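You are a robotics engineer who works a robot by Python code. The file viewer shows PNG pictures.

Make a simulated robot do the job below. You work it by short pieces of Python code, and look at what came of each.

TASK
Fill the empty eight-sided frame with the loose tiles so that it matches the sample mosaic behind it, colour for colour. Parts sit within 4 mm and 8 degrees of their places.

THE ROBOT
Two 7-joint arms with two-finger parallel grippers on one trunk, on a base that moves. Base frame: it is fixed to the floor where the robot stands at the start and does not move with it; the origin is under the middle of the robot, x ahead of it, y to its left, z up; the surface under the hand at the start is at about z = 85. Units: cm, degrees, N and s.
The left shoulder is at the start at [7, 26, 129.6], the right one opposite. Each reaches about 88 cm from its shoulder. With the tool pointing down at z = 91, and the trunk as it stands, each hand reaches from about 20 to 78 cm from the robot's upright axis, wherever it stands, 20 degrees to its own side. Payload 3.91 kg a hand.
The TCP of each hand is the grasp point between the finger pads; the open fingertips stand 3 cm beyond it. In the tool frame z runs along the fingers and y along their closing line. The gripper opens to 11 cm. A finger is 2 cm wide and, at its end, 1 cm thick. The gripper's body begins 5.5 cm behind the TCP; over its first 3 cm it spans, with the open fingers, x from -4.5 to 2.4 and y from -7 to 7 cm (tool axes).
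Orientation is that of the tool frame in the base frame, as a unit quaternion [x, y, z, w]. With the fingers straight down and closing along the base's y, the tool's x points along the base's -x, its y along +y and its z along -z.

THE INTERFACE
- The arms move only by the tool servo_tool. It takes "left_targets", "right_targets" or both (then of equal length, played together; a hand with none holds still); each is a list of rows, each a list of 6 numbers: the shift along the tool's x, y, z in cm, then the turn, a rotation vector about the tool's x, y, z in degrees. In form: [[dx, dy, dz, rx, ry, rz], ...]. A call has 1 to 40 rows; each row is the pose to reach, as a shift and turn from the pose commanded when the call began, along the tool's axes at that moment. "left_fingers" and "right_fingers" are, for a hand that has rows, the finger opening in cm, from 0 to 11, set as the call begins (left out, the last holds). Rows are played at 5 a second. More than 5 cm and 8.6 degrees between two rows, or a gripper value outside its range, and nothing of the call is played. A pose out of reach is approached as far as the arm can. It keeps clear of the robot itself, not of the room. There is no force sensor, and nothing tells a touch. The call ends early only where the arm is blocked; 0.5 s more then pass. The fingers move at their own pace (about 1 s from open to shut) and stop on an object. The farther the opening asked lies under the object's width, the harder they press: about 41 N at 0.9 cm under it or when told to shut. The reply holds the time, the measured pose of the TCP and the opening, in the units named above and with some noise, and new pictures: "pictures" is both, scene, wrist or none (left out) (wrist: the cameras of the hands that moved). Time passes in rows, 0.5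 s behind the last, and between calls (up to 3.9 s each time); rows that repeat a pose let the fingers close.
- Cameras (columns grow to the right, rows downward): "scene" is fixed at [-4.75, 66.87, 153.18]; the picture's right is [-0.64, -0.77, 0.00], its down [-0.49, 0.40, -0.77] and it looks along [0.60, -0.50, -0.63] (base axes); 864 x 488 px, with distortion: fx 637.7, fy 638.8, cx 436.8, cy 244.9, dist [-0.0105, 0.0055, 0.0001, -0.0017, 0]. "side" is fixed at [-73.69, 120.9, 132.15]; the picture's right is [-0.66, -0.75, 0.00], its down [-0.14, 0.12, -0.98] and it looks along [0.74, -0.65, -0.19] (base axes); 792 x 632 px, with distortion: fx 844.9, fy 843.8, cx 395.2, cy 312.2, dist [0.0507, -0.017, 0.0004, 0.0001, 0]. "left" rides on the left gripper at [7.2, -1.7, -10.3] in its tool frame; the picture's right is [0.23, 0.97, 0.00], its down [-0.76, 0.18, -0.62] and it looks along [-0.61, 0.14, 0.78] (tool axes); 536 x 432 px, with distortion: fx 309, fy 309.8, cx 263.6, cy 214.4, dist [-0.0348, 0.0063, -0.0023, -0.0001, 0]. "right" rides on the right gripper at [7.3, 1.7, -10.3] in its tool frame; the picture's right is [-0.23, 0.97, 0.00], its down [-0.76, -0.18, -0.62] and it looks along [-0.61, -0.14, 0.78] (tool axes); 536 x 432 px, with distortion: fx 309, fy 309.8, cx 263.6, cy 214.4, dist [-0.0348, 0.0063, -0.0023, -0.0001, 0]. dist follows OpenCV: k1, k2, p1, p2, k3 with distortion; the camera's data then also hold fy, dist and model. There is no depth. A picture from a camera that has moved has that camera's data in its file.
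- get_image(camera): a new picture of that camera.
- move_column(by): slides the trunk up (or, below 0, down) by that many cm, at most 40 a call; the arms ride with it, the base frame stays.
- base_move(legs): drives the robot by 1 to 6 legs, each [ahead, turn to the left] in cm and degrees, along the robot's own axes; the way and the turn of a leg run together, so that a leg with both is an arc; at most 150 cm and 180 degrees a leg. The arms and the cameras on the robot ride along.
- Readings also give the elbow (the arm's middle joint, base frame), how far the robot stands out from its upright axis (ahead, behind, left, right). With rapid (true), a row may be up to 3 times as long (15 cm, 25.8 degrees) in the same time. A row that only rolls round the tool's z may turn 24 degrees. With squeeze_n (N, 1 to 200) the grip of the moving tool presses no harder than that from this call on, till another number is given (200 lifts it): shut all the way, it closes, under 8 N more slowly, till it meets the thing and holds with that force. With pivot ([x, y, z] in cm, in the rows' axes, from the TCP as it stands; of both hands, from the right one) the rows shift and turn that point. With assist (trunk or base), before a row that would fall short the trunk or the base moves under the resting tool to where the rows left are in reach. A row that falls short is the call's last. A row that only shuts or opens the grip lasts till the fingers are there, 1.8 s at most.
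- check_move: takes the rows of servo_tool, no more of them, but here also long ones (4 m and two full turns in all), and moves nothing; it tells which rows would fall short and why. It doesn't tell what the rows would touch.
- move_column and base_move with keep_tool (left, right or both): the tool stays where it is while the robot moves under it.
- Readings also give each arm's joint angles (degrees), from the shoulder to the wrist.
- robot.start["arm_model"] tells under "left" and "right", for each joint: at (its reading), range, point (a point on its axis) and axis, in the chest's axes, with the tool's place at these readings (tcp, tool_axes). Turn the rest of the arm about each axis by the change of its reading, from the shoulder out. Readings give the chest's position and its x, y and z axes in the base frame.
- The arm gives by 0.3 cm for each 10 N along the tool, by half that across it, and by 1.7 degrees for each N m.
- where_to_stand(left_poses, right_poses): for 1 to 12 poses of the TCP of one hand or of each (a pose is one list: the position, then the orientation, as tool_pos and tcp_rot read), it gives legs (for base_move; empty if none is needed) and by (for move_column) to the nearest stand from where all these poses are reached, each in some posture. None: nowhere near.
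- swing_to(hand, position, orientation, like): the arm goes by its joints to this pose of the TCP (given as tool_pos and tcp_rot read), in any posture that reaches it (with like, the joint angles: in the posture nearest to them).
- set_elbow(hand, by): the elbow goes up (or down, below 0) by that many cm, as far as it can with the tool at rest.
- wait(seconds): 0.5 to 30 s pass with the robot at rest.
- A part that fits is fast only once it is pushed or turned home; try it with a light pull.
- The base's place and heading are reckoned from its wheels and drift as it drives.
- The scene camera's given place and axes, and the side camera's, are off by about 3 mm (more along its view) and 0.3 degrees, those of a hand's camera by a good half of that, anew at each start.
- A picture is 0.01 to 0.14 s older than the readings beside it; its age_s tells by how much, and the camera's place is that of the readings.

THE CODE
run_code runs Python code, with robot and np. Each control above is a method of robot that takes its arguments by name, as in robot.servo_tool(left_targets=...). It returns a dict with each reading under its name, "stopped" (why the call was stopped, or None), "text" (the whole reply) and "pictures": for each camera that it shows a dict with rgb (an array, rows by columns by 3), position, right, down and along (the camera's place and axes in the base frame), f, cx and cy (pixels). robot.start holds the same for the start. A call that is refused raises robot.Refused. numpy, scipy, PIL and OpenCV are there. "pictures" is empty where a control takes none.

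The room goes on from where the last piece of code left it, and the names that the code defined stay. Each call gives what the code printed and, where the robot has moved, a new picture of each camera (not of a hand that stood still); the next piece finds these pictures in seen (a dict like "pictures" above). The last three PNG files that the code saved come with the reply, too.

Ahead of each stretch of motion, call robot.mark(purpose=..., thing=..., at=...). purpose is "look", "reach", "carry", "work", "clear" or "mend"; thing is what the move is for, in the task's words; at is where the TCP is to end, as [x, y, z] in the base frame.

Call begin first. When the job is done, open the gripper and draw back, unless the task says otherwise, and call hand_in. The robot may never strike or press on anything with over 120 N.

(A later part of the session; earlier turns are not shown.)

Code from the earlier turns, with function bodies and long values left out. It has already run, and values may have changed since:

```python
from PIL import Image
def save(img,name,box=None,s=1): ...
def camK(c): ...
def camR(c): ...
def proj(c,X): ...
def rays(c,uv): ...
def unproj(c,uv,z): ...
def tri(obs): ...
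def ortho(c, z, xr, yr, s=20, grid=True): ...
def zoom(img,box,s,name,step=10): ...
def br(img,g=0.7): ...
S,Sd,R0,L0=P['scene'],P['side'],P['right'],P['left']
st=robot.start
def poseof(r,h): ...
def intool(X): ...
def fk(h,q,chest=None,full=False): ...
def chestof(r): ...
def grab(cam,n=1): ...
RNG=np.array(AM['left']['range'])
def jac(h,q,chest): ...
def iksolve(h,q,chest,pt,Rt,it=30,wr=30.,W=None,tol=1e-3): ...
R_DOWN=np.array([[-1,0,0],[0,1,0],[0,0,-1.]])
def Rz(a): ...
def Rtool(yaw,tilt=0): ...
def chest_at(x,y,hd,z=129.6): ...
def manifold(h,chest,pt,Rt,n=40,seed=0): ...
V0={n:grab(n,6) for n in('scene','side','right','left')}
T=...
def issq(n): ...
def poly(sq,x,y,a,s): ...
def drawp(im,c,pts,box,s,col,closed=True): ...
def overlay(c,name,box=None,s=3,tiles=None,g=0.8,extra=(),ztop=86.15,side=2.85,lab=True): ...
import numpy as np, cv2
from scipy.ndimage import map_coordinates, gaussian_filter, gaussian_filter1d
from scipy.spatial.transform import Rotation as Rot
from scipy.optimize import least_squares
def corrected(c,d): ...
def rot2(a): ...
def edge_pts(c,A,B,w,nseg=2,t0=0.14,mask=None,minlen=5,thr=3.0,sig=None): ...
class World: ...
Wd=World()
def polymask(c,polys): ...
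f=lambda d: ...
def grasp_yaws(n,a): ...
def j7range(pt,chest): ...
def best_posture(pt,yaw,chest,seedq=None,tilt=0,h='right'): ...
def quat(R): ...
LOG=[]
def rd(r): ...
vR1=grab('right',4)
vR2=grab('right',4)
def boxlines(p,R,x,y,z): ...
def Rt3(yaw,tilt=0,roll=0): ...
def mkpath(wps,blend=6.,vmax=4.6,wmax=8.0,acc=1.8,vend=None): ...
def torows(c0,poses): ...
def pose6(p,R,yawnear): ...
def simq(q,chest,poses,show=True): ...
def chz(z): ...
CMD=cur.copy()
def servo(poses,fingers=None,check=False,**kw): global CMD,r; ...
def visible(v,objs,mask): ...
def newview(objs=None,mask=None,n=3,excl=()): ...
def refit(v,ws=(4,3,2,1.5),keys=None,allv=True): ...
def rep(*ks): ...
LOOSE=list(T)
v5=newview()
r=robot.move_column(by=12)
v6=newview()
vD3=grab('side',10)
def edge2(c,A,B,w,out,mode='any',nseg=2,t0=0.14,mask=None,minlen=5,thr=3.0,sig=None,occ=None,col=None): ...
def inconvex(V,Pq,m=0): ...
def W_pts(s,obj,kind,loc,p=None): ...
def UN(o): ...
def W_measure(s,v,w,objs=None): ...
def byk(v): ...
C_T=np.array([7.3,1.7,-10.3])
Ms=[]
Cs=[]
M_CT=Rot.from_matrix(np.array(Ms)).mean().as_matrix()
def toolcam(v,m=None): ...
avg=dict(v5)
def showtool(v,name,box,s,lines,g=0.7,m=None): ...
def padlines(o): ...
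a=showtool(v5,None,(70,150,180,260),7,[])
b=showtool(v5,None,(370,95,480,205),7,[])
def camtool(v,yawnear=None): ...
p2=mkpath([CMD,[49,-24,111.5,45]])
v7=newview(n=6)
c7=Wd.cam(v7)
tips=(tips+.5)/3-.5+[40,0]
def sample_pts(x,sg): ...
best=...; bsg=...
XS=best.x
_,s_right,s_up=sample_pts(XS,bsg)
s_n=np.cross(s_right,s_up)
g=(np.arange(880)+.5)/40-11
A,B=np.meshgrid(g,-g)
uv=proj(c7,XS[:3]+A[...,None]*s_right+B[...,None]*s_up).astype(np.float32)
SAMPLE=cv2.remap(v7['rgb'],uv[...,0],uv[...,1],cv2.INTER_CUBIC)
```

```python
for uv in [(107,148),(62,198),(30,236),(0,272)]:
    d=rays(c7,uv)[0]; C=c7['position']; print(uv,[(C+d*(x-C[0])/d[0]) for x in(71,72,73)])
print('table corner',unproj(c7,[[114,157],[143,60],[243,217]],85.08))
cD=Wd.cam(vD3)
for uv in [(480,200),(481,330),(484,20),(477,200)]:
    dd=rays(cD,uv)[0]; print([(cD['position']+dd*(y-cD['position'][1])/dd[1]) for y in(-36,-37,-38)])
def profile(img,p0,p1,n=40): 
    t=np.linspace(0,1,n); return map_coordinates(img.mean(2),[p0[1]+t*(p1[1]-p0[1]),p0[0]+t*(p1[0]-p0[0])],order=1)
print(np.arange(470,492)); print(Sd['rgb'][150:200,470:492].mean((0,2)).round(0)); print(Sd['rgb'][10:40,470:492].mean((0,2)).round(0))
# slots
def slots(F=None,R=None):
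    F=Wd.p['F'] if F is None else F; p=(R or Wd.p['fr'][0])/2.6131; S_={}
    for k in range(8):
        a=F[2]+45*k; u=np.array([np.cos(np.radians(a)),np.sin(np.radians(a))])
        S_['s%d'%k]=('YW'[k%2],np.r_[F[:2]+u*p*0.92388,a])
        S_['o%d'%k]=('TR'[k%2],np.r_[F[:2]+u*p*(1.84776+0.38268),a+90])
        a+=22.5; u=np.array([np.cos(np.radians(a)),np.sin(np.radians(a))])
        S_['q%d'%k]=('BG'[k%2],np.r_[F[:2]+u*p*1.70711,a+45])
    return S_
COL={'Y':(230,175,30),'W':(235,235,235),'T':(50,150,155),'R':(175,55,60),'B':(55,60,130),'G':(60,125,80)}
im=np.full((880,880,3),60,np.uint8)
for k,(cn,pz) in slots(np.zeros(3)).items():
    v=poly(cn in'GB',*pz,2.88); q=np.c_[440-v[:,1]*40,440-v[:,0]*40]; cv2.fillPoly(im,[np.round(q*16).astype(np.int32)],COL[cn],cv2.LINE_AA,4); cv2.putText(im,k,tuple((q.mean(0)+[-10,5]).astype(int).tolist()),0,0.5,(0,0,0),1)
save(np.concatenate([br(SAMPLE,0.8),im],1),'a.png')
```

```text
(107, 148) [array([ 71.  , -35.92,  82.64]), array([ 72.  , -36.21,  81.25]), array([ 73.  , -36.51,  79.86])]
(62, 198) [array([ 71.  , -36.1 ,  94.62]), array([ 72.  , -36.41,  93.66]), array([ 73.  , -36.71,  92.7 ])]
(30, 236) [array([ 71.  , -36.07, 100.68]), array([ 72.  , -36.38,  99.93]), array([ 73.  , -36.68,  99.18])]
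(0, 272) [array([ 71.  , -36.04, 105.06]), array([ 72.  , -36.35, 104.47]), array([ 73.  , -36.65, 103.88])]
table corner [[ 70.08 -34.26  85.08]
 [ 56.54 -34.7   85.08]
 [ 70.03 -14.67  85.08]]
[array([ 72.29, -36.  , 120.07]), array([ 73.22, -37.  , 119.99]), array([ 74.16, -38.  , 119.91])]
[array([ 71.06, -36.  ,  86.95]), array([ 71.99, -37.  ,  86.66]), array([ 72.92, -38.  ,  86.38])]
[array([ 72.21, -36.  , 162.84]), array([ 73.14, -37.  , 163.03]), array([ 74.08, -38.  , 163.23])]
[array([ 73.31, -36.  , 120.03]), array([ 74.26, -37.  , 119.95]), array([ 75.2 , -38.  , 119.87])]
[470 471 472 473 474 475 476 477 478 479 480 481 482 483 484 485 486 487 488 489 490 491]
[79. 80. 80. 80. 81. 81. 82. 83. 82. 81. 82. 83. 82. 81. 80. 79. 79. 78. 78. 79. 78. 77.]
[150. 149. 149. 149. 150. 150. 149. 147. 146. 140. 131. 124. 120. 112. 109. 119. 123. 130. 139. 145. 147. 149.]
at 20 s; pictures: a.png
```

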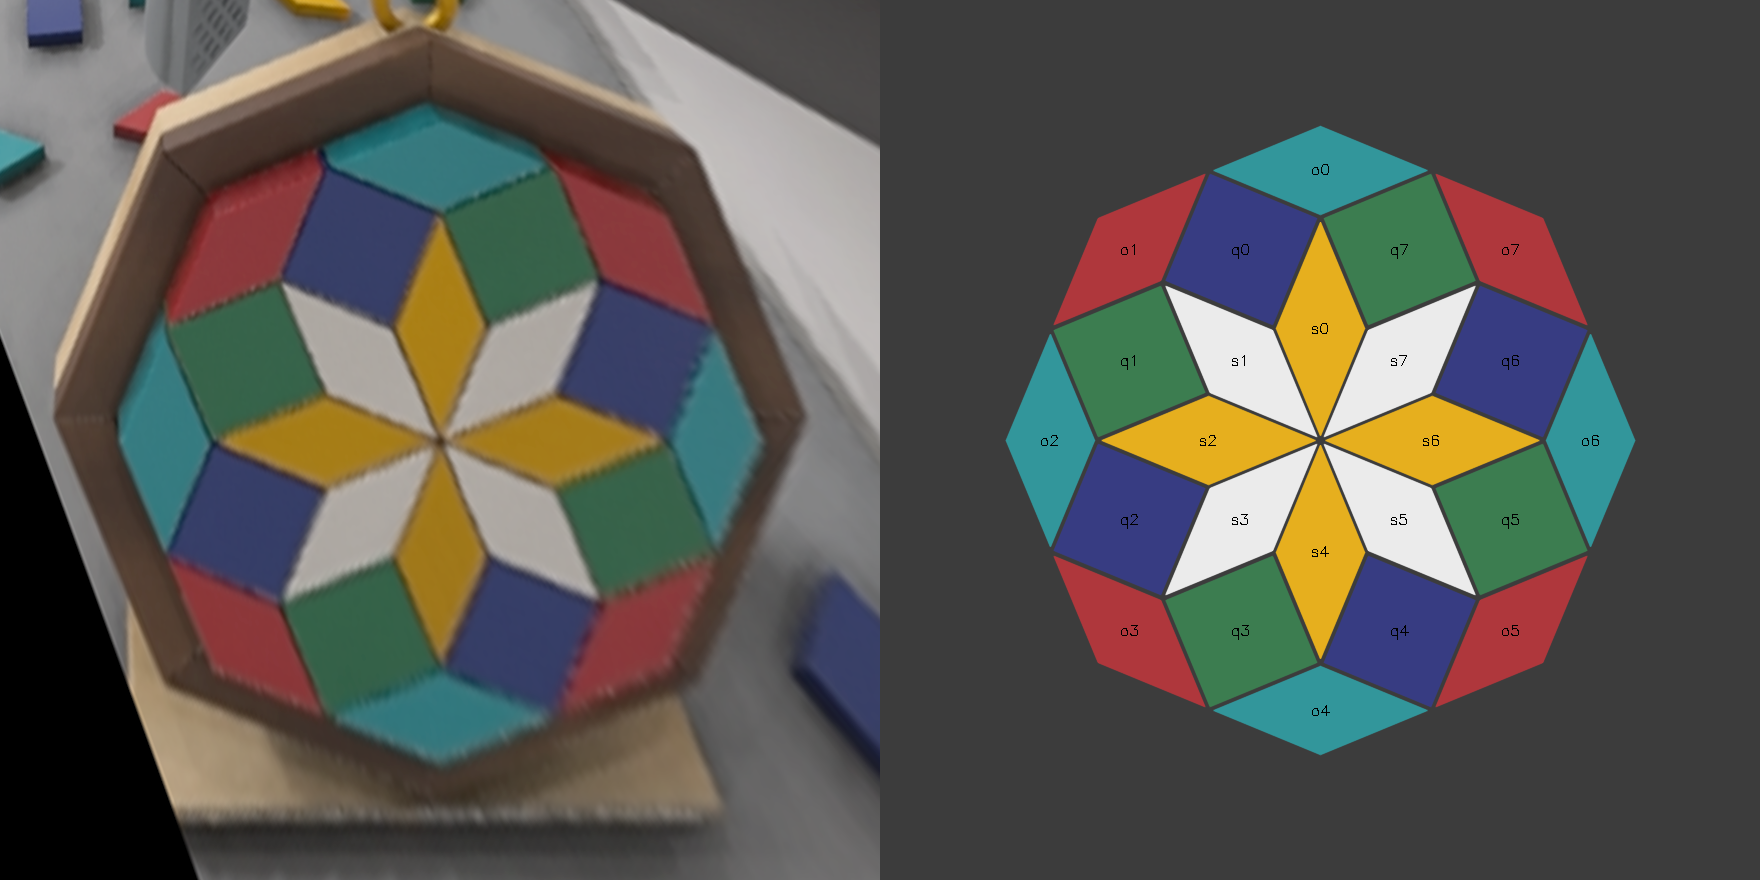

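```python
def boxpts(x,y,z,d=0.8):
    g=[np.linspace(a,b,max(2,int(np.ceil((b-a)/d))+1)) for a,b in(x,y,z)]
    G=np.stack(np.meshgrid(*g,indexing='ij'),-1); m=np.zeros(G.shape[:3],bool); m[[0,-1]]=1;m[:,[0,-1]]=1;m[:,:,[0,-1]]=1
    return G[m]
def cylpts(rad,z0,z1):
    th=np.linspace(0,2*np.pi,25)[:-1]; return np.array([[rad*np.cos(t),rad*np.sin(t),z] for t in th for z in np.linspace(z0,z1,5)])
BODY=np.r_[boxpts((-2.35,2.35),(-5.65,5.65),(-10.2,-5.5)),boxpts((-4.5,-2.35),(-1.7,1.7),(-9.8,-5.8)),cylpts(3.6,-15.5,-10.2),
           boxpts((-1.35,1.35),(-1.35,1.35),(-2.6,0.3))@M_CT+C_T, np.linspace([3.4,0.8,-12.6],[7.5,1.7,-11.6],8)]
def handpts(o):
    f=np.r_[boxpts((-1,1),(o/2,o/2+1),(0,3),0.5),boxpts((-1.2,1.2),(o/2,o/2+1.5),(-6,0))]
    return np.r_[BODY,f,f*[1,-1,1]]
def sdbox(X,lo,hi):
    q=np.maximum(np.array(lo)-X,X-np.array(hi)); return np.linalg.norm(np.maximum(q,0),axis=1)+np.minimum(q.max(1),0)
OCN=np.array([[np.cos(a),np.sin(a)] for a in np.pi/8+np.arange(8)*np.pi/4])
def sd_all(X,low=False):
    D={}
    D['backwall']=(70.95-0.03*(X[:,1]-14))-X[:,0]
    D['rightwall']=X[:,1]-(-36.3+0.022*(X[:,0]-72))
    L=(X-XS[:3])@np.array([s_right,s_up,s_n]).T
    a=(L[:,:2]@OCN.T).max(1)
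    def pr(a,b): return np.hypot(np.maximum(a,0),np.maximum(b,0))+np.minimum(np.maximum(a,b),0)
    D['sample']=np.minimum.reduce([pr(a-8.85,np.maximum(L[:,2]+0.45,-2.15-L[:,2])),pr(a-7.3,np.maximum(L[:,2]-0.1,-2.1-L[:,2])),sdbox(L,(-1.2,9,-2.2),(1.2,11.6,-1.2))])
    D['easel']=np.minimum(sdbox(X,(43.3,-26.3,85),(59.4,-13.6,87.2)),sdbox(X,(50.7,-24,85),(52.3,-14.8,101)))
    D['flask']=np.minimum.reduce([sdbox(X,(32,34,85),(53.6,52.5,89.6)),sdbox(X,(34,36,85),(55,51,91.5)),sdbox(X,(54,40.5,86.5),(60.5,45,90.5))])
    # sign: leaning board and what is behind it
    t=np.array([64-48.3,111.4-87]);t/=np.linalg.norm(t); dn=(X[:,0]-48.0)*(-t[1])+(X[:,2]-87)*t[0]
    D['sign']=pr(np.maximum(dn,X[:,2]-111.8),53.2-X[:,1])
    return D
def clear(pose,o,q=None,chest=None):
    X=handpts(o)@Rt3(*pose[3:]).T+pose[:3]; D={k:v.min() for k,v in sd_all(X).items()}
    if q is not None:
        p,R,pts,ax=fk('right',q,chest,True)
        C=[(pts[3],7.85)]+[(pts[3]+(pts[4]-pts[3])*t,5.2) for t in np.linspace(0.15,1,7)]+[(pts[1]+(pts[3]-pts[1])*t,6) for t in(.5,.75)]+[(pts[5],4.6)]
        Dq=sd_all(np.array([c for c,_ in C])); rr=np.array([x for _,x in C])
        for k,v in Dq.items(): D['arm_'+k]=(v-rr).min()
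    k=min(D,key=D.get); return D[k],k
def width(n): return Wd.p['s'][0] if issq(n) else Wd.p['s'][1]*np.sin(np.pi/4)
DEPTH=0.45
def zgrasp(): return Wd.p['zt'][0]+Wd.p['h'][0]-DEPTH+3.0
for n in T:
    x,y,a=Wd.p[n]; out=[]
    for g in grasp_yaws(n,a):
        for yaw in (g-180,g,g+180):
            if -50<yaw<165:
                c_,k=clear(np.array([x,y,zgrasp(),yaw,0,0]),width(n)+1.2); out.append('%.0f: %.1f %s'%(yaw,c_,k if c_<2.5 else ''))
    print(n,Wd.p[n],' | '.join(out))
SL=slots()
for k,(cn,pz) in SL.items():
    out=[]
    for g in grasp_yaws(cn,pz[2]):
        yaw=(g+10)%180-10
        c_,kk=clear(np.array([*pz[:2],89.7,yaw,0,0]),3.4); out.append('%.0f: %.1f'%(yaw,c_))
    print(k,cn,pz,out)
```

```text
Y1 [63.42 48.1  92.89] 70: 0.3 sign | 115: 0.3 sign
B1 [63.23 39.34 50.77] 51: -0.3 flask | -39: 1.5 backwall | 141: -0.1 backwall
W1 [ 60.72  29.55 -17.87] -40: 4.2  | 140: 2.8  | 5: 4.2 
T1 [53.4  27.65 43.63] 21: 3.0  | 66: 4.0 
W2 [38.35 28.01 33.48] 11: 2.7  | 56: 3.2 
Y2 [41.41 19.4  -5.7 ] -28: 9.7  | 152: 9.7  | 17: 9.7 
W3 [35.   20.2  84.48] 62: 10.2  | 107: 10.3 
R1 [ 37.83  12.39 -43.27] 114: 17.5  | -21: 16.2  | 159: 16.2 
R2 [ 43.29   8.34 -85.4 ] 72: 16.3  | 117: 14.1 
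G1 [ 38.03   3.92 -15.2 ] -15: 14.2  | 165: 13.4  | 75: 15.1 
G2 [61.86 -1.53 -1.93] -2: 5.0  | 88: 3.8 
Y3 [ 54.19  -2.7  -29.79] 128: 4.2  | -7: 6.6 
T2 [46.72 -1.84 29.53] 7: 7.7  | 52: 7.7 
B2 [40.32 -3.77  4.2 ] 4: 6.7  | 94: 5.2 
W4 [ 64.99 -10.57  91.73] 69: -0.4 sample | 114: 0.6 backwall
T3 [ 55.    -9.69 -20.42] -43: 0.0 easel | 137: -0.0 sample | 2: 0.6 easel
R3 [46.05 -9.23  9.25] -13: 1.6 easel | 32: 1.6 easel
T4 [ 37.63 -10.75   6.14] -16: 4.6  | 164: 0.0 sample | 29: 3.3 
G3 [ 64.23 -16.69 -21.93] -22: -0.6 sample | 158: -1.3 backwall | 68: 0.6 sample
G4 [ 37.11 -18.76   3.22] 3: 0.2 sample | 93: -0.7 sample
B3 [ 37.68 -26.77  16.73] 17: 2.1 sample | 107: 0.1 rightwall
R4 [ 64.42 -30.27  22.35] -0: 0.5 rightwall | 45: -0.1 rightwall
Y4 [ 44.94 -30.01  22.78] 0: 1.1 easel | 45: 0.5 rightwall
B4 [ 65.13 -24.52  34.49] 34: -0.5 sample | 124: 0.4 sample
s0 Y [59.17 14.32  2.09] ['160: 2.7', '25: 7.0']
o0 T [63.12 14.47 92.09] ['70: 1.7', '115: 1.7']
q0 B [61.08 16.37 69.59] ['70: 3.7', '160: 0.7']
s1 W [58.28 16.27 47.09] ['25: 7.8', '70: 6.5']
o1 R [ 60.97  19.17 137.09] ['115: 3.7', '160: 0.7']
q1 G [ 58.18  19.07 114.59] ['115: 6.5', '25: 7.8']
s2 Y [56.27 17.02 92.09] ['70: 8.5', '115: 8.5']
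o2 T [ 56.13  20.97 182.09] ['160: 5.5', '25: 9.2']
q2 B [ 54.23  18.92 159.59] ['160: 7.5', '70: 10.5']
s3 W [ 54.33  16.13 137.09] ['115: 10.4', '160: 7.5']
o3 R [ 51.43  18.82 227.09] ['25: 10.7', '70: 11.9']
q3 G [ 51.53  16.03 204.59] ['25: 13.1', '115: 13.2']
s4 Y [ 53.58  14.12 182.09] ['160: 8.3', '25: 12.6']
o4 T [ 49.63  13.98 272.09] ['70: 15.2', '115: 15.2']
q4 B [ 51.68  12.07 249.59] ['70: 13.2', '160: 10.2']
s5 W [ 54.47  12.17 227.09] ['25: 11.7', '70: 10.4']
o5 R [ 51.78   9.28 317.09] ['115: 13.2', '160: 10.2']
q5 G [ 54.57   9.38 294.59] ['115: 10.4', '25: 11.7']
s6 Y [ 56.48  11.43 272.09] ['70: 8.4', '115: 8.4']
o6 T [ 56.62   7.47 362.09] ['160: 5.4', '25: 9.7']
q6 B [ 58.53   9.52 339.59] ['160: 3.5', '70: 6.4']
s7 W [ 58.42  12.32 317.09] ['115: 6.5', '160: 3.5']
o7 R [ 61.32   9.63 407.09] ['25: 5.0', '70: 3.6']
q7 G [ 61.22  12.42 384.59] ['25: 5.0', '115: 3.7']
at 20 s; pictures: none, as the robot has not moved
```

```python
def pathclear(poses,o,q=None,chest=None):
    q=np.array(r['right_joint angles']) if q is None else q; chest=chest or chestof(r); out=[]; Q=[]
    prev=CMD
    for p in poses:
        q,e,er,pts=iksolve('right',q,chest,p[:3],Rt3(*p[3:]),it=15); Q.append(np.r_[q,e])
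        out.append(min(clear(p,o,q,chest),clear((p+prev)/2,o))); prev=p
    Q=np.array(Q); i=int(np.argmin([c for c,_ in out])); mg=np.minimum(Q[:,:7]-RNG[:,0],RNG[:,1]-Q[:,:7])
    print('rows',len(poses),'clear %.1f %s @%d'%(out[i][0],out[i][1],i),'margins',mg.min(0).round(0),'ikerr %.2f'%Q[:,7].max(),'qend',Q[-1,:7].round(0))
    return out[i][0],mg.min(),Q
x,y,a=Wd.p['T4']; yaw=a+22.5
p=mkpath([CMD,[x+0.5,y-1,109,yaw],[x,y,zgrasp()+2.3,yaw]],blend=7)
pathclear(p,11); pathclear(p,3.2)
print(robot.check_move(right_targets=torows(CMD,p))['text'])
```

```text
rows 10 clear 1.8 sample @6 margins [62. 48.  2. 14.  1. 91. 71.] ikerr 0.00 qend [  79.   76. -145.  113.  -27.  -24.   96.]
rows 10 clear 1.9 arm_rightwall @3 margins [62. 48.  2. 14.  1. 91. 71.] ikerr 0.00 qend [  79.   76. -145.  113.  -27.  -24.   96.]
every row is in reach
at 20 s; pictures: scene, side
```

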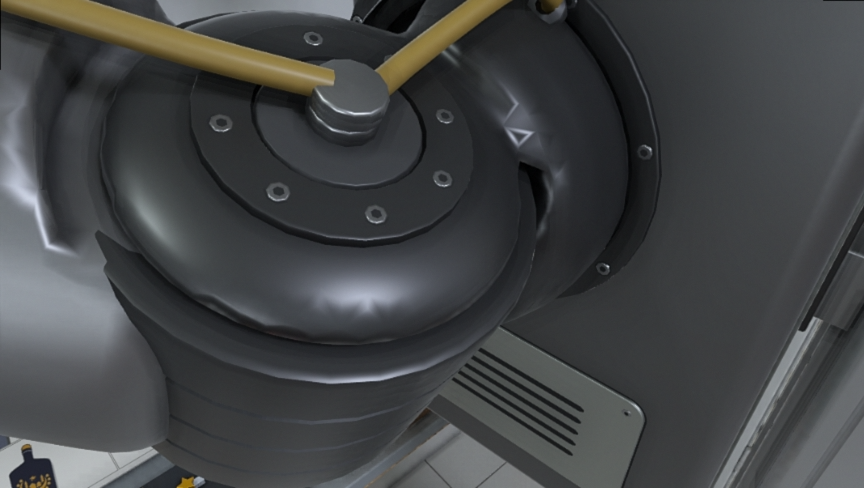

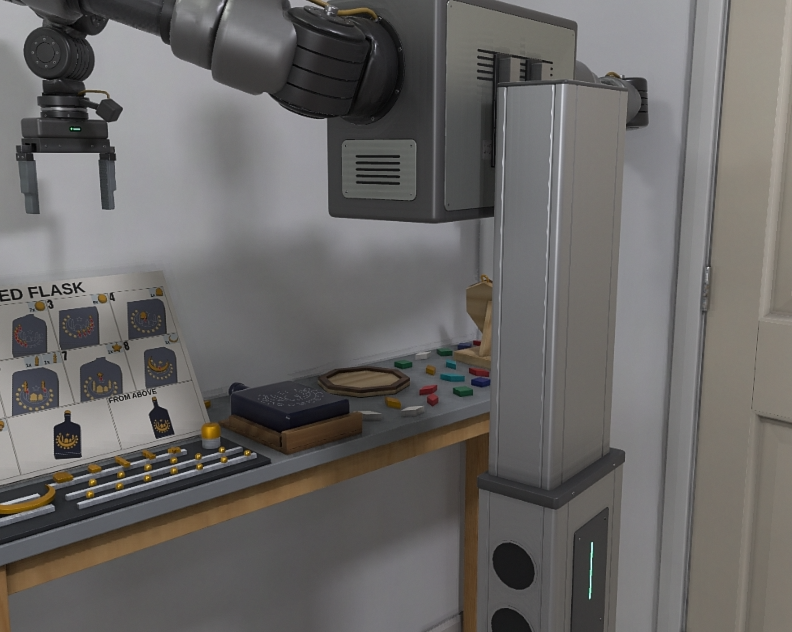

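```python
x,y,a=Wd.p['T2']; yaw=a-22.5
p=mkpath([CMD,[x+0.5,y-2,111,yaw+8],[x,y,zgrasp()+2.3,yaw]],blend=10)
pathclear(p,11); 
robot.mark(purpose='reach',thing='teal rhombus tile',at=[x,y,zgrasp()])
servo(p,fingers=3.2,check=True)
def fingermask(o,grow=0.12,extra=None):
    c=toolcam(v5); m=np.zeros((432,536),np.uint8)
    for sg in(1,-1):
        for bx in(((-1-grow,1+grow),(o/2-grow,o/2+1.1+grow),(-0.3,3+grow)),((-1.15-grow,1.15+grow),(o/2-grow,o/2+1.6+grow),(-6,0.1))):
            X=np.array([[a,sg*b,cc] for a in bx[0] for b in bx[1] for cc in bx[2]]); uv=proj(c,X)
            cv2.fillConvexPoly(m,cv2.convexHull(np.round(uv).astype(np.int32)),1)
    cv2.fillPoly(m,[np.array([(0,432),(0,294),(536,212),(536,432)],np.int32)],1)
    if extra is not None: cv2.fillConvexPoly(m,cv2.convexHull(np.round(proj(c,extra)).astype(np.int32)),1)
    return m>0
v8=newview(mask=fingermask(r['right_opening']),n=4); print(camtool(v8)-CMD)
refit(v8); rep('T2','m_right','zt','h','s')
Wd.show(v8,'a.png',(100,0,436,260),4)
showtool(v8,'b.png',(180,90,360,230),8,padlines(r['right_opening']))
```

```text
rows 11 clear 1.9 sample @4 margins [61. 54. 19. 19.  1. 93. 36.] ikerr 0.00 qend [  74.   61. -128.  108.  -41.  -22.  134.]
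t 23.2 stopped None n 11 meas [46.63 -1.62 91.05  7.22 -0.24 -0.21] err [-0.09  0.22 -0.02  0.19 -0.24 -0.21] open 3.25 
   q [71.8, 62.9, -122.9, 109.1, -44.0, -22.4, 133.3] elbow [41.2, -18.24, 133.75] chest z 141.43
[ 0.01  0.02  0.03  0.12 -0.23 -0.09]
view 8 n 92 res 0.21 vcorr [ 0.01 -0.01  0.01  0.01 -0.06  0.03]
T2 [46.697 -1.836 29.55 ] [0.029 0.027 0.227]
m_right [-0.001  0.092  0.43  -0.143 -0.037  0.223] [0.032 0.071 0.084 0.044 0.055 0.061]
zt [85.127] [0.11]
h [1.129] [0.008]
s [2.883 2.887] [0.009 0.006]
at 23 s; pictures: scene, right, side, a.png, b.png
```

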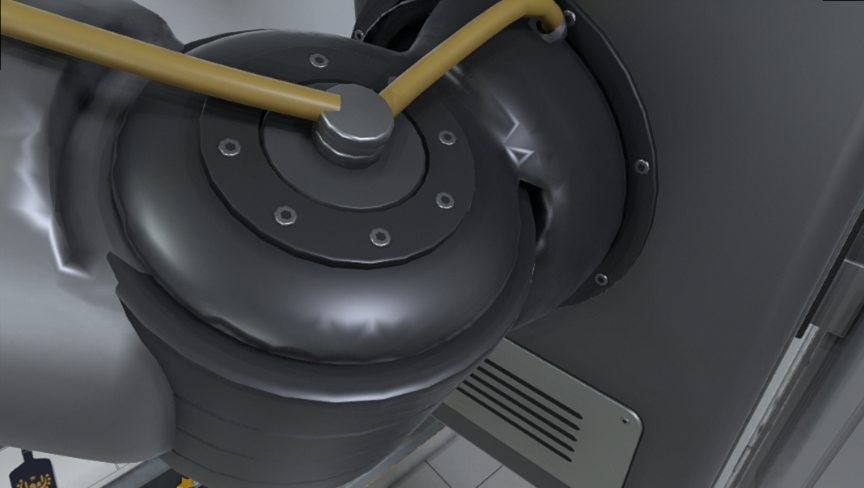

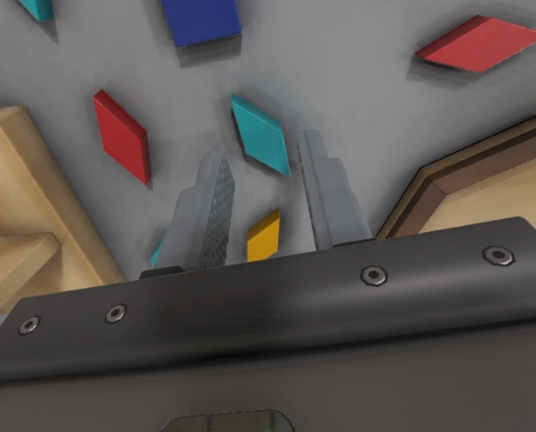

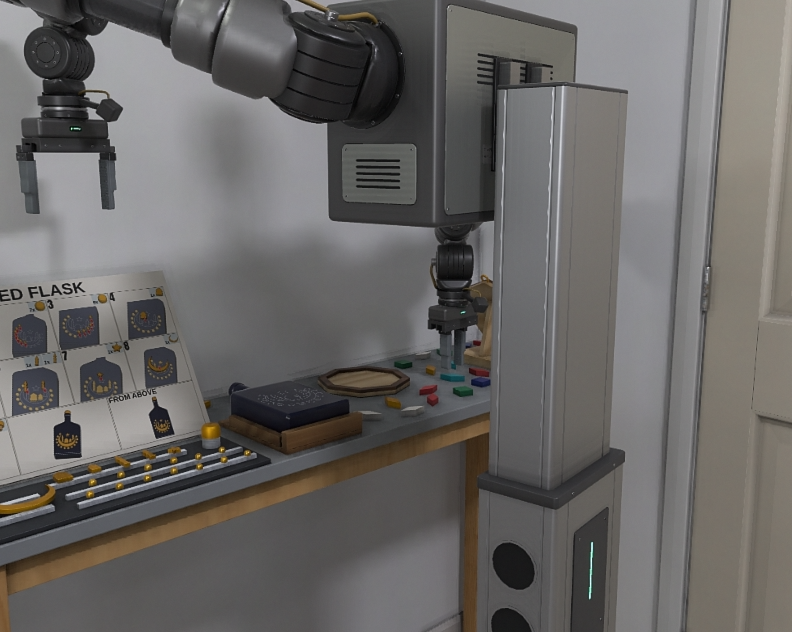

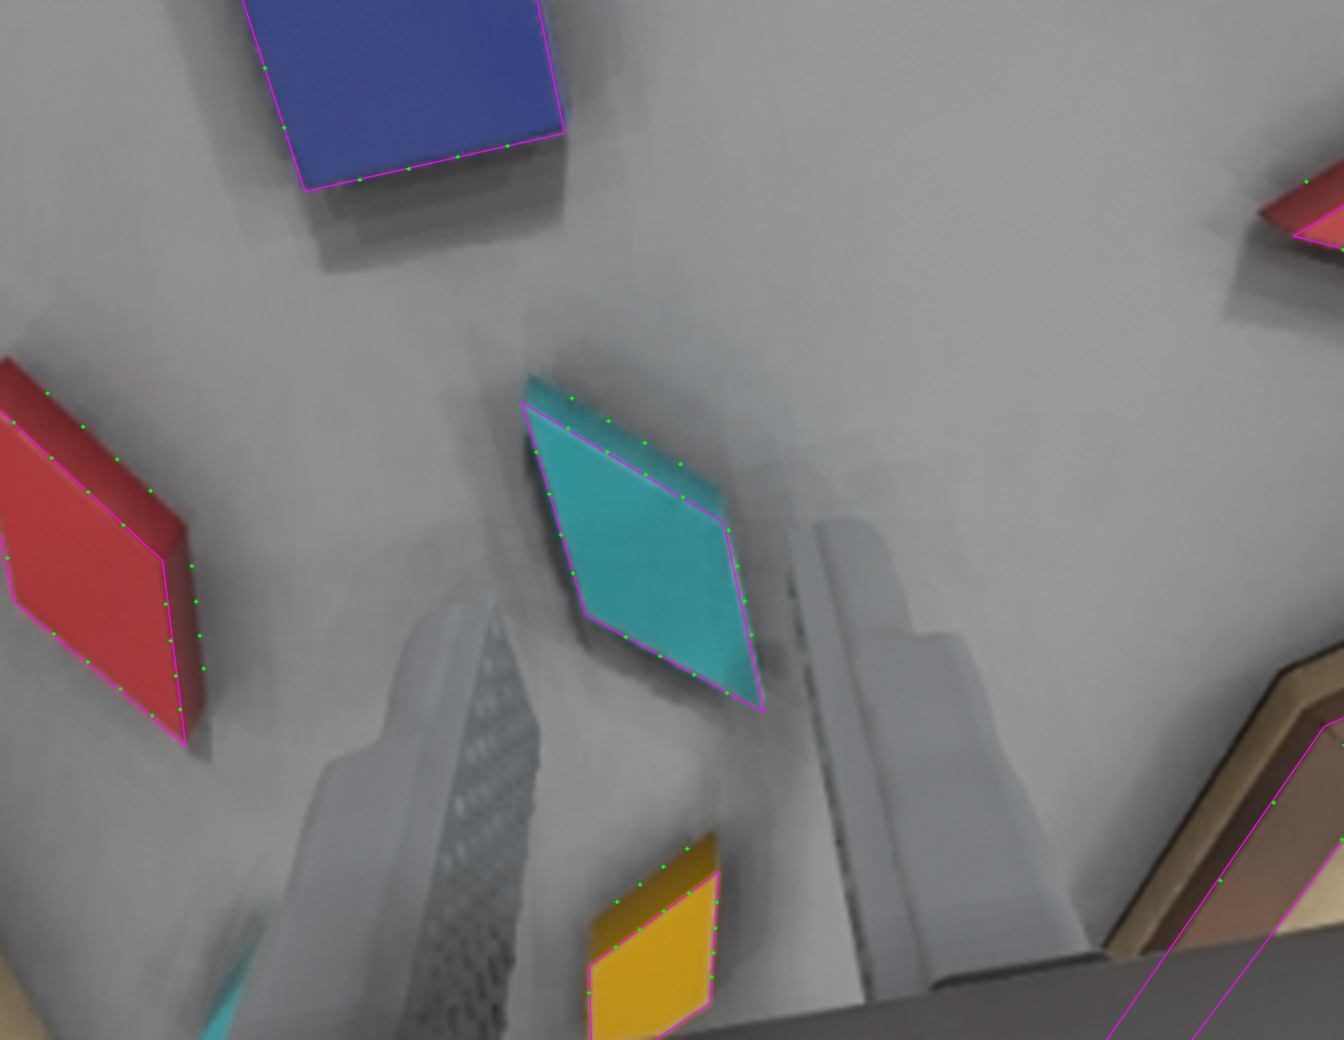

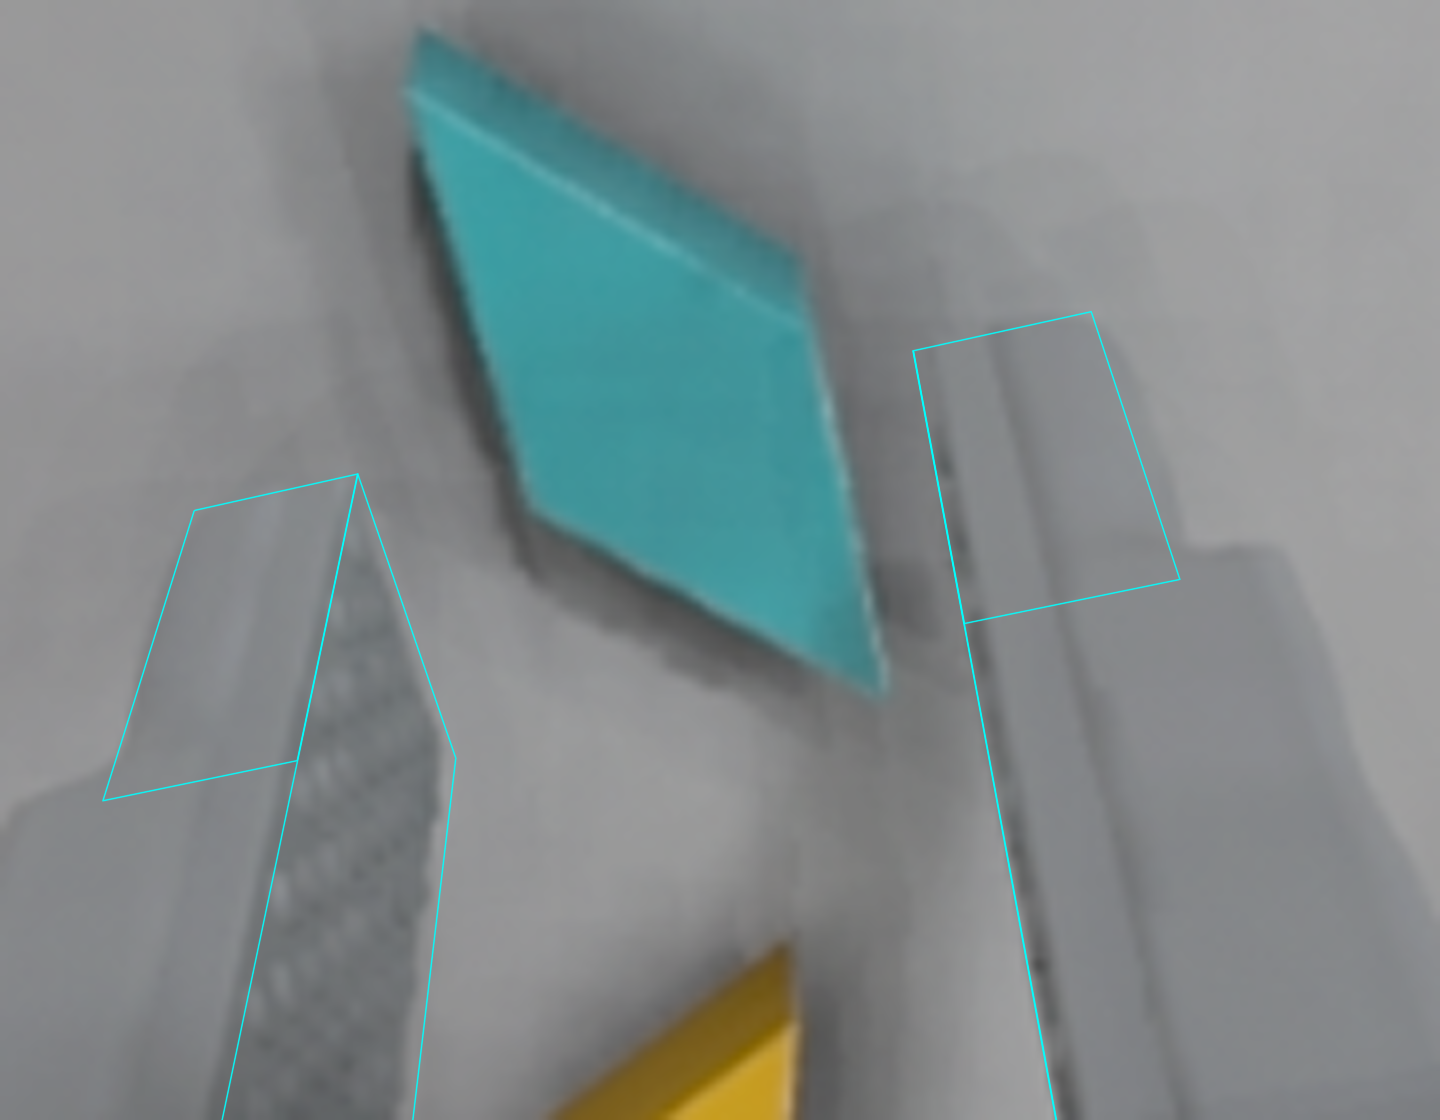

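```python
x,y,a=Wd.p['T2']; yaw=a-22.5
G=np.array([x,y,zgrasp(),yaw,0,0]); print(G)
servo(mkpath([CMD,G],acc=0.9))
v9=newview(mask=fingermask(r['right_opening']),n=3); print(camtool(v9)-CMD)
refit(v9,allv=False); 
servo([G],fingers=1.5)
v10=grab('right',4); v10['cam']='right'; print(camtool(v10)-CMD)
a=Wd.show(v9,None,(190,90,350,240),5); b=Wd.show(v10,None,(190,90,350,240),5,objs=['T2'])
save(np.concatenate([a,b],1),'a.png')
```

```text
[46.7  -1.84 88.81  7.05  0.    0.  ]
t 24.4 stopped None n 4 meas [46.59 -1.77 88.84  7.22 -0.24 -0.1 ] err [-0.11  0.07  0.03  0.17 -0.24 -0.1 ] open 3.25 
   q [68.6, 61.3, -122.7, 105.6, -40.9, -22.2, 131.3] elbow [41.57, -17.52, 132.51] chest z 141.43
[ 0.07  0.    0.26  0.06 -0.25 -0.09]
view 9 n 69 res 0.2 vcorr [-0.02 -0.02  0.05  0.02 -0.04 -0.04]
t 25.2 stopped None n 1 meas [46.61 -1.79 88.83  7.22 -0.11  0.01] err [-0.09  0.05  0.02  0.17 -0.11  0.01] open 1.98 
   q [68.7, 61.1, -122.7, 105.4, -41.4, -22.1, 131.6] elbow [41.43, -17.71, 132.43] chest z 141.43
[ 0.16 -0.15  0.11  0.02  0.02  0.08]
at 25 s; pictures: scene, right, side, a.png
```

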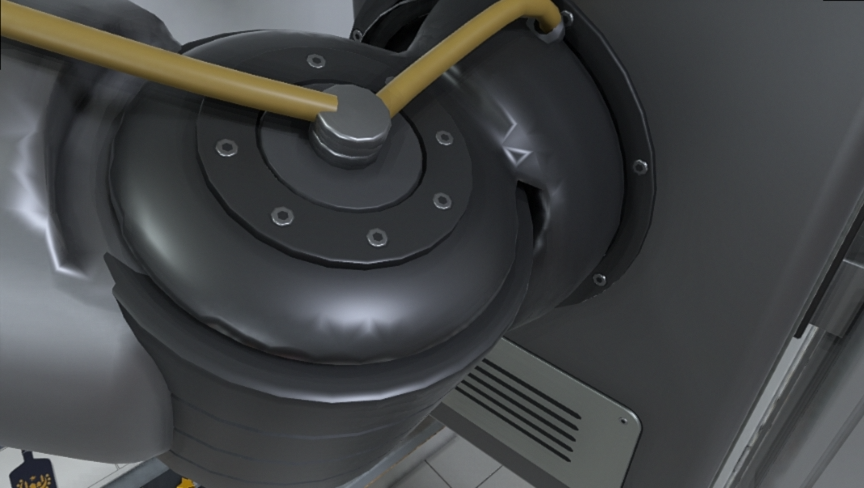

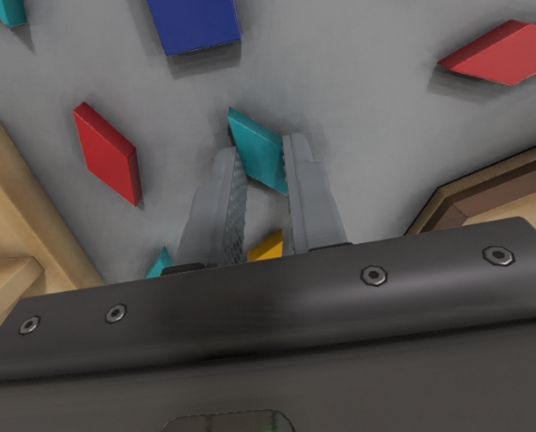

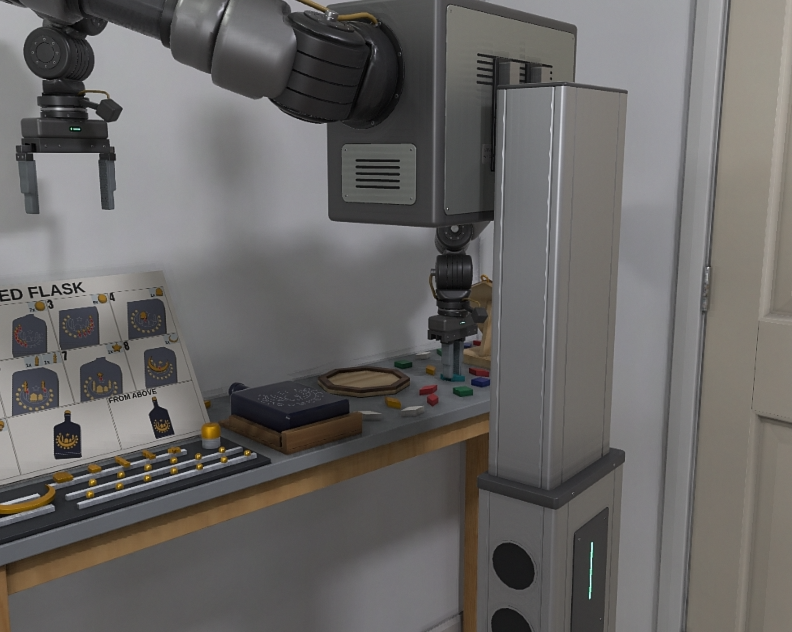

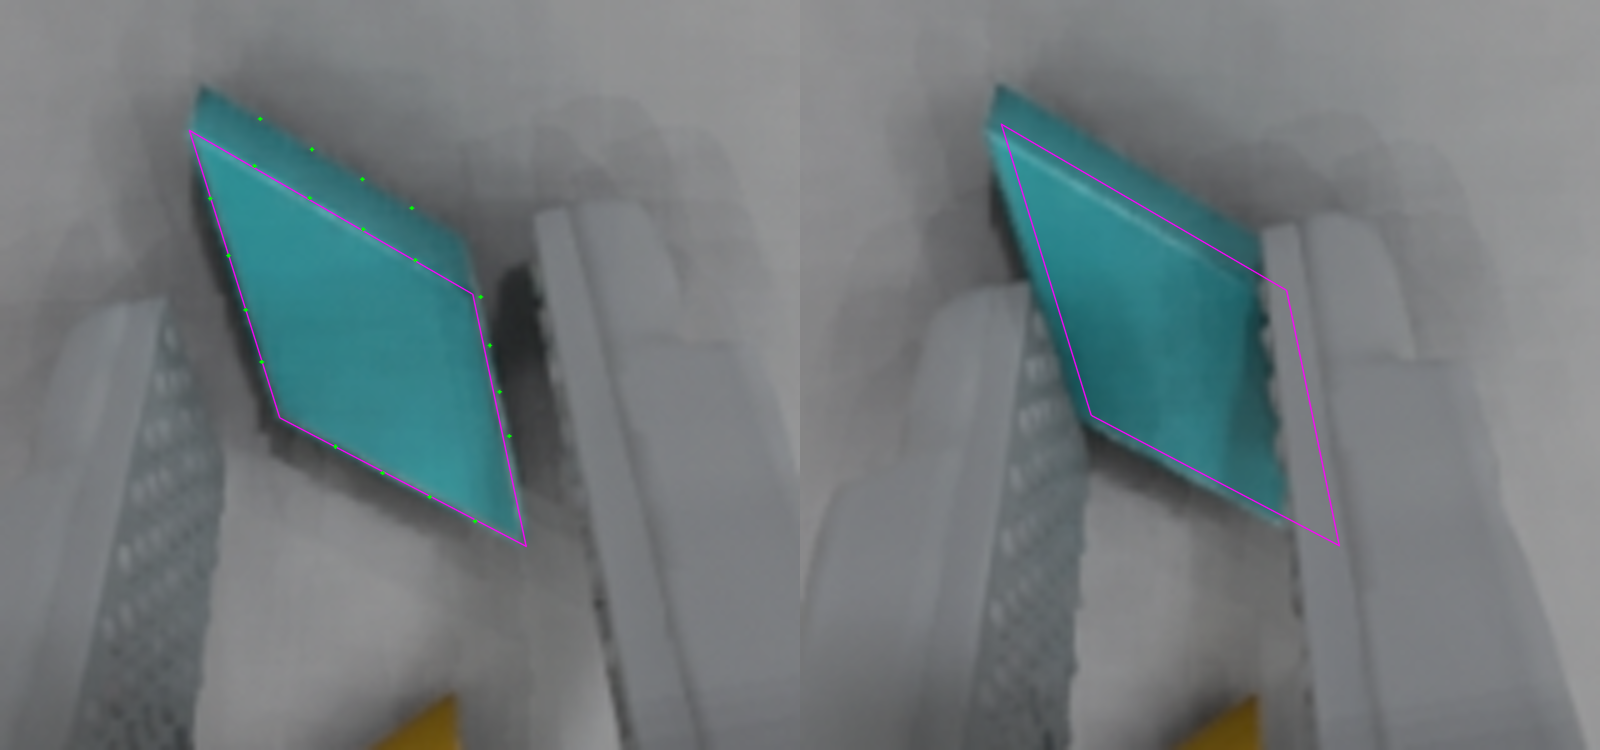

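```python
import copy
for v,rr in((V0['right'],st),(vR1,LOG[0]),(vR2,LOG[1])): v['rd']=rr
RV=[v for v in Wd.views if v['cam']=='right']
for v in RV:
    v['orig']={k:np.array(v[k]) for k in('position','right','down','along')}
def setsrc(v,src):
    if src=='cam':
        for k,a in v['orig'].items(): v[k]=a.copy()
    else:
        p_,R_=poseof(v['rd'],'right')
        if src=='mix':
            Rc=camR(v['orig']).T@M_CT; R_=Rot.from_matrix(np.array([R_,Rc])).mean([0.65,0.35]).as_matrix()
        v['position']=p_+R_@C_T; v['right'],v['down'],v['along']=M_CT@R_.T
for src in('cam','tool'):
    p_save=copy.deepcopy(Wd.p)
    for v in RV:
        setsrc(v,src); k='v_%d'%v['id']; Wd.prior[k]=(np.zeros(6),np.array([.1]*3+[.15]*3))
    Wd.solve(list(Wd.p),it=6)
    print(src); rep('m_right','zt','sh')
    A=np.array([Wd.p['v_%d'%v['id']] for v in RV]); print(np.array2string(A,precision=3)); print('rms',np.array2string(np.sqrt((A**2).mean(0)),precision=3))
```

```text
cam
m_right [ 0.005  0.101  0.417 -0.129 -0.036  0.11 ] [0.055 0.082 0.092 0.069 0.083 0.092]
zt [85.146] [0.12]
sh [-0.313 -0.262  0.178 -0.002] [0.099 0.095 0.115 0.029]
[[ 0.02  -0.035  0.001 -0.029  0.008  0.039]
 [-0.033 -0.021  0.061  0.008  0.045 -0.053]
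 [-0.018  0.07  -0.054 -0.051  0.088  0.116]
 [-0.003 -0.048 -0.03  -0.019  0.025  0.099]
 [ 0.068  0.027  0.067  0.067  0.066  0.02 ]
 [-0.046  0.058  0.014 -0.083  0.055 -0.066]
 [ 0.046 -0.001  0.001 -0.021 -0.207 -0.005]
 [-0.033 -0.015  0.085  0.028 -0.108 -0.065]]
rms [0.038 0.041 0.05  0.045 0.095 0.068]
tool
m_right [ 0.005  0.198  0.46  -0.111 -0.058  0.083] [0.055 0.082 0.092 0.069 0.083 0.092]
zt [85.088] [0.12]
sh [-0.375 -0.16   0.195 -0.004] [0.099 0.095 0.115 0.029]
[[ 0.049 -0.004  0.019 -0.053 -0.055  0.007]
 [ 0.005 -0.012  0.103 -0.042  0.117  0.02 ]
 [-0.056  0.052 -0.075 -0.013  0.107  0.028]
 [ 0.002 -0.024  0.037 -0.023  0.075  0.14 ]
 [ 0.086 -0.008  0.034  0.105  0.111  0.006]
 [-0.076 -0.004  0.06  -0.01  -0.034 -0.106]
 [-0.03  -0.031 -0.003 -0.035 -0.265 -0.037]
 [ 0.02   0.1   -0.015 -0.016 -0.101  0.005]]
rms [0.05  0.043 0.054 0.047 0.127 0.065]
at 25 s; pictures: none, as the robot has not moved
```

```python
for v in RV:
    setsrc(v,'mix'); Wd.prior['v_%d'%v['id']]=(np.zeros(6),np.array([.06]*3+[.12]*3))
Wd.solve(list(Wd.p),it=5); rep('F','fr','fz','zt','h','s','m_right')
def newview(objs=None,held=None,n=3,excl=()):
    v=grab('right',n); v['cam']='right'; del v['all']; del v['r']
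    v['rd']=LOG[-1]; v['cmd']=CMD.copy(); v['orig']={k:np.array(v[k]) for k in('position','right','down','along')}; setsrc(v,'mix')
    ex=None
    if held is not None: ex=np.r_[heldpts(held,'t',UN(held['n'])*1.15),heldpts(held,'b',UN(held['n'])*1.15)]@R_DOWN
    mask=fingermask(v['rd']['right_opening'],extra=ex)
    objs=visible(v,[o for o in (objs or LOOSE+PLACED+['F']) if o not in excl],mask)
    return Wd.add(v,objs,mask,sd=(0.06,0.12))
PLACED=[]
def handcam(v):
    c=toolcam(v); c['position']=R_DOWN@c['position']
    for k in('right','down','along'): c[k]=R_DOWN@c[k]
    return c
def heldpts(H,kind,loc,x=None):
    x=H['x'] if x is None else x  # x,y,ztop,yaw,rx,ry in the hand frame (z up)
    s_=Wd.p['s'][0 if issq(H['n']) else 1]
    L=np.c_[np.asarray(loc)*s_@rot2(x[3]),np.full(len(loc),0 if kind=='t' else -Wd.p['h'][0])]
    return L@Rot.from_rotvec(np.radians([x[4],x[5],0])).as_matrix().T+x[:3]
def truetool(v):
    c=Wd.cam(v); h=handcam(v); RH=camR(c).T@camR(h)
    return c['position']-RH@h['position'],RH
def fitheld(v,H,sd=(0.3,0.06,0.03,1.5,0.4,0.4),mu=None,ws=(4,2.5,1.5,1.5)):
    c=handcam(v); c.pop('f32',None); U=UN(H['n']); mu=np.array(H['mu'] if mu is None else mu); x=H['x'].copy(); C=c['position']
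    o=v['rd']['right_opening']; m=np.zeros((432,536),np.uint8); ct=toolcam(v)
    for sg in(1,-1):
        X=np.array([[a,sg*b,cc] for a in(-1,1) for b in(o/2,o/2+1.2) for cc in(-4,-x[2]-0.05 if sg<0 else 3)]); cv2.fillConvexPoly(m,cv2.convexHull(np.round(proj(ct,X)).astype(np.int32)),1)
    m=m>0
    for w in ws:
        Pt=heldpts(H,'t',U,x);Pb=heldpts(H,'b',U,x); M=[]
        for i in range(4):
            j=(i+1)%4; e=Pt[j]-Pt[i]; nrm=np.array([e[1],-e[0],0]); nrm/=np.linalg.norm(nrm)
            ks=['t'] if (nrm@(C-Pt[i])<=0 or abs(nrm[1])>0.95) else ['t','b']
            for k in ks:
                Pp=Pt if k=='t' else Pb
                for t,uv,nn,mm in edge2(c,Pp[i],Pp[j],w,nrm,'any',8,0.06,m): M.append((k,U[i]+t*(U[j]-U[i]),uv,nn,i))
        def f(x):
            rr=np.array([(proj(c,heldpts(H,k,[loc],x))[0]-uv)@nn/(0.3 if k=='t' else 0.7) for k,loc,uv,nn,i in M])
            return np.r_[np.sign(rr)*np.sqrt(4*np.log1p(rr**2/4)),(x-mu)/np.array(sd)]
        x=least_squares(f,x,diff_step=None).x
    H['x']=x; H['M']=M; H['res']=f(x)[:-6]
    print('held',np.array2string(x,precision=3),'n',len(M),'rms %.2f'%np.sqrt((H['res']**2).mean()))
    return x
def showheld(v,H,box=(200,85,330,225),s=6,g=0.8,slot=None):
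    c=handcam(v); box=np.array(box)
    im=cv2.resize(br(c['rgb'],g)[box[1]:box[3],box[0]:box[2]],None,fx=s,fy=s,interpolation=cv2.INTER_CUBIC).copy()
    drawp(im,c,heldpts(H,'t',UN(H['n'])),box,s,(255,0,255))
    for k,loc,uv,nn,i in H.get('M',[]): cv2.circle(im,tuple(np.round(((uv-box[:2]+.5)*s-.5)*16).astype(int)),24,(0,255,0),-1,cv2.LINE_AA,4)
    return im
def held_from_view(v,n):
    p_,RH=truetool(v); t=Wd.p[n]; top=np.array([t[0],t[1],Wd.p['zt'][0]+Wd.p['h'][0]])
    L=(top-p_)@RH; yaw=np.degrees(np.arctan2(RH[1,0],RH[0,0])); a=t[2]-yaw
    a=(a+45)%90-45 if issq(n) else (a+90)%180-90
    nz=np.array([0,0,1.])@RH
    print('tile in hand before closing',np.array2string(L,precision=3),'angle %.2f'%a,'tilt',np.degrees([-nz[1],nz[0]]))
    mu=np.array([L[0],0,L[2],0 if issq(n) else 22.5*np.sign(a),0,np.degrees(nz[0])])
    return dict(n=n,mu=mu,x=mu.copy())
H=held_from_view(v9,'T2')
v10['rd']=LOG[-1]
fitheld(v10,H); save(showheld(v10,H),'a.png')
```

```text
F [56.282 14.339  2.21 ] [0.045 0.044 0.115]
fr [7.909 9.478] [0.014 0.016]
fz [86.574 85.927] [0.113 0.114]
zt [85.087] [0.114]
h [1.125] [0.007]
s [2.885 2.888] [0.009 0.007]
m_right [ 0.004  0.208  0.475 -0.119 -0.042  0.096] [0.041 0.075 0.087 0.06  0.074 0.083]
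tile in hand before closing [ 0.021  0.032 -2.704] angle 22.50 tilt [-0.03  0.26]
held [-0.012 -0.022 -2.697 21.802 -0.113  0.059] n 22 rms 0.32
at 25 s; pictures: a.png
```

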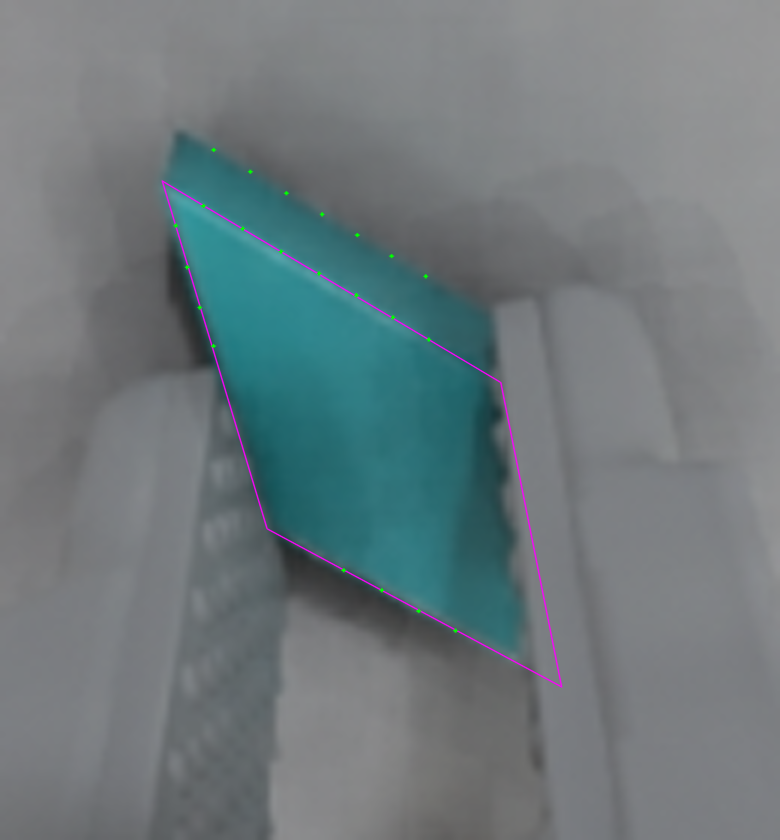

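```python
def toolfor(H,pz,zbot,yawnear):
    """TCP pose that puts the held tile at pz (x,y,angle), its underside at zbot"""
    per=90 if issq(H['n']) else 180
    yaw=pz[2]-H['x'][3]; yaw+=per*np.round((yawnear-yaw)/per)
    o=Rz(yaw)@H['x'][:3]
    return np.array([pz[0]-o[0],pz[1]-o[1],zbot+Wd.p['h'][0]-o[2],yaw,0,0])
def zhover(): return Wd.p['fz'][1]+Wd.p['h'][0]+0.35
def heldworld(v,H):
    p_,RH=truetool(v); c_=p_+RH@H['x'][:3]; Rr=RH@Rot.from_rotvec(np.radians([H['x'][4],H['x'][5],0])).as_matrix()@Rz(H['x'][3])
    n=Rr[:,2]; return np.r_[c_-n*Wd.p['h'][0],np.degrees(np.arctan2(Rr[1,0],Rr[0,0]))],np.degrees(n[:2])
SL=slots(); slot='o4'
hv=toolfor(H,SL[slot][1],zhover(),70); print(hv)
up=CMD+[0,0,4.5,0,0,0]
p=mkpath([CMD,up,hv+[0,0,2.2,0,0,0],hv],blend=[3,1.6],acc=1.6,vend=0.8)
pathclear(p,2)
robot.mark(purpose='carry',thing='teal rhombus tile',at=list(hv[:3]-[0,0,1.5]))
servo(p,check=True)
LOOSE.remove('T2')
v11=newview(held=H); refit(v11,keys=['v_%d'%v11['id']],allv=False)
fitheld(v11,H); hw,tl=heldworld(v11,H); print('tile',hw,tl,'slot',SL[slot][1])
pt,RH=truetool(v11); print('true-cmd',pt-CMD[:3])
Wd.show(v11,'a.png',(0,0,536,290),3); save(showheld(v11,H),'b.png')
```

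```text
[49.52 14.1  91.22 70.41  0.    0.  ]
rows 14 clear 7.7 easel @0 margins [92. 61. 23. 31. 30. 91. 38.] ikerr 0.00 qend [  75.   38. -124.  107.  -52.  -23.   96.]
t 28.4 stopped None n 14 meas [49.37 14.23 91.38 70.46 -0.07 -0.09] err [-0.15  0.13  0.16  0.05 -0.07 -0.09] open 1.97 
   q [75.6, 37.7, -124.0, 107.2, -51.0, -22.6, 95.7] elbow [50.33, -4.49, 132.09] chest z 141.62
view 10 n 72 res 0.27 vcorr [-0.12 -0.11  0.03  0.08 -0.03  0.1 ]
held [ 0.024  0.027 -2.702 23.792  0.257  0.553] n 21 rms 1.06
tile [49.39 14.12 87.45 94.19] [0.59 0.43] slot [ 49.54  14.08 272.21]
true-cmd [-0.09  0.    0.05]
at 28 s; pictures: scene, right, side, a.png, b.png
```

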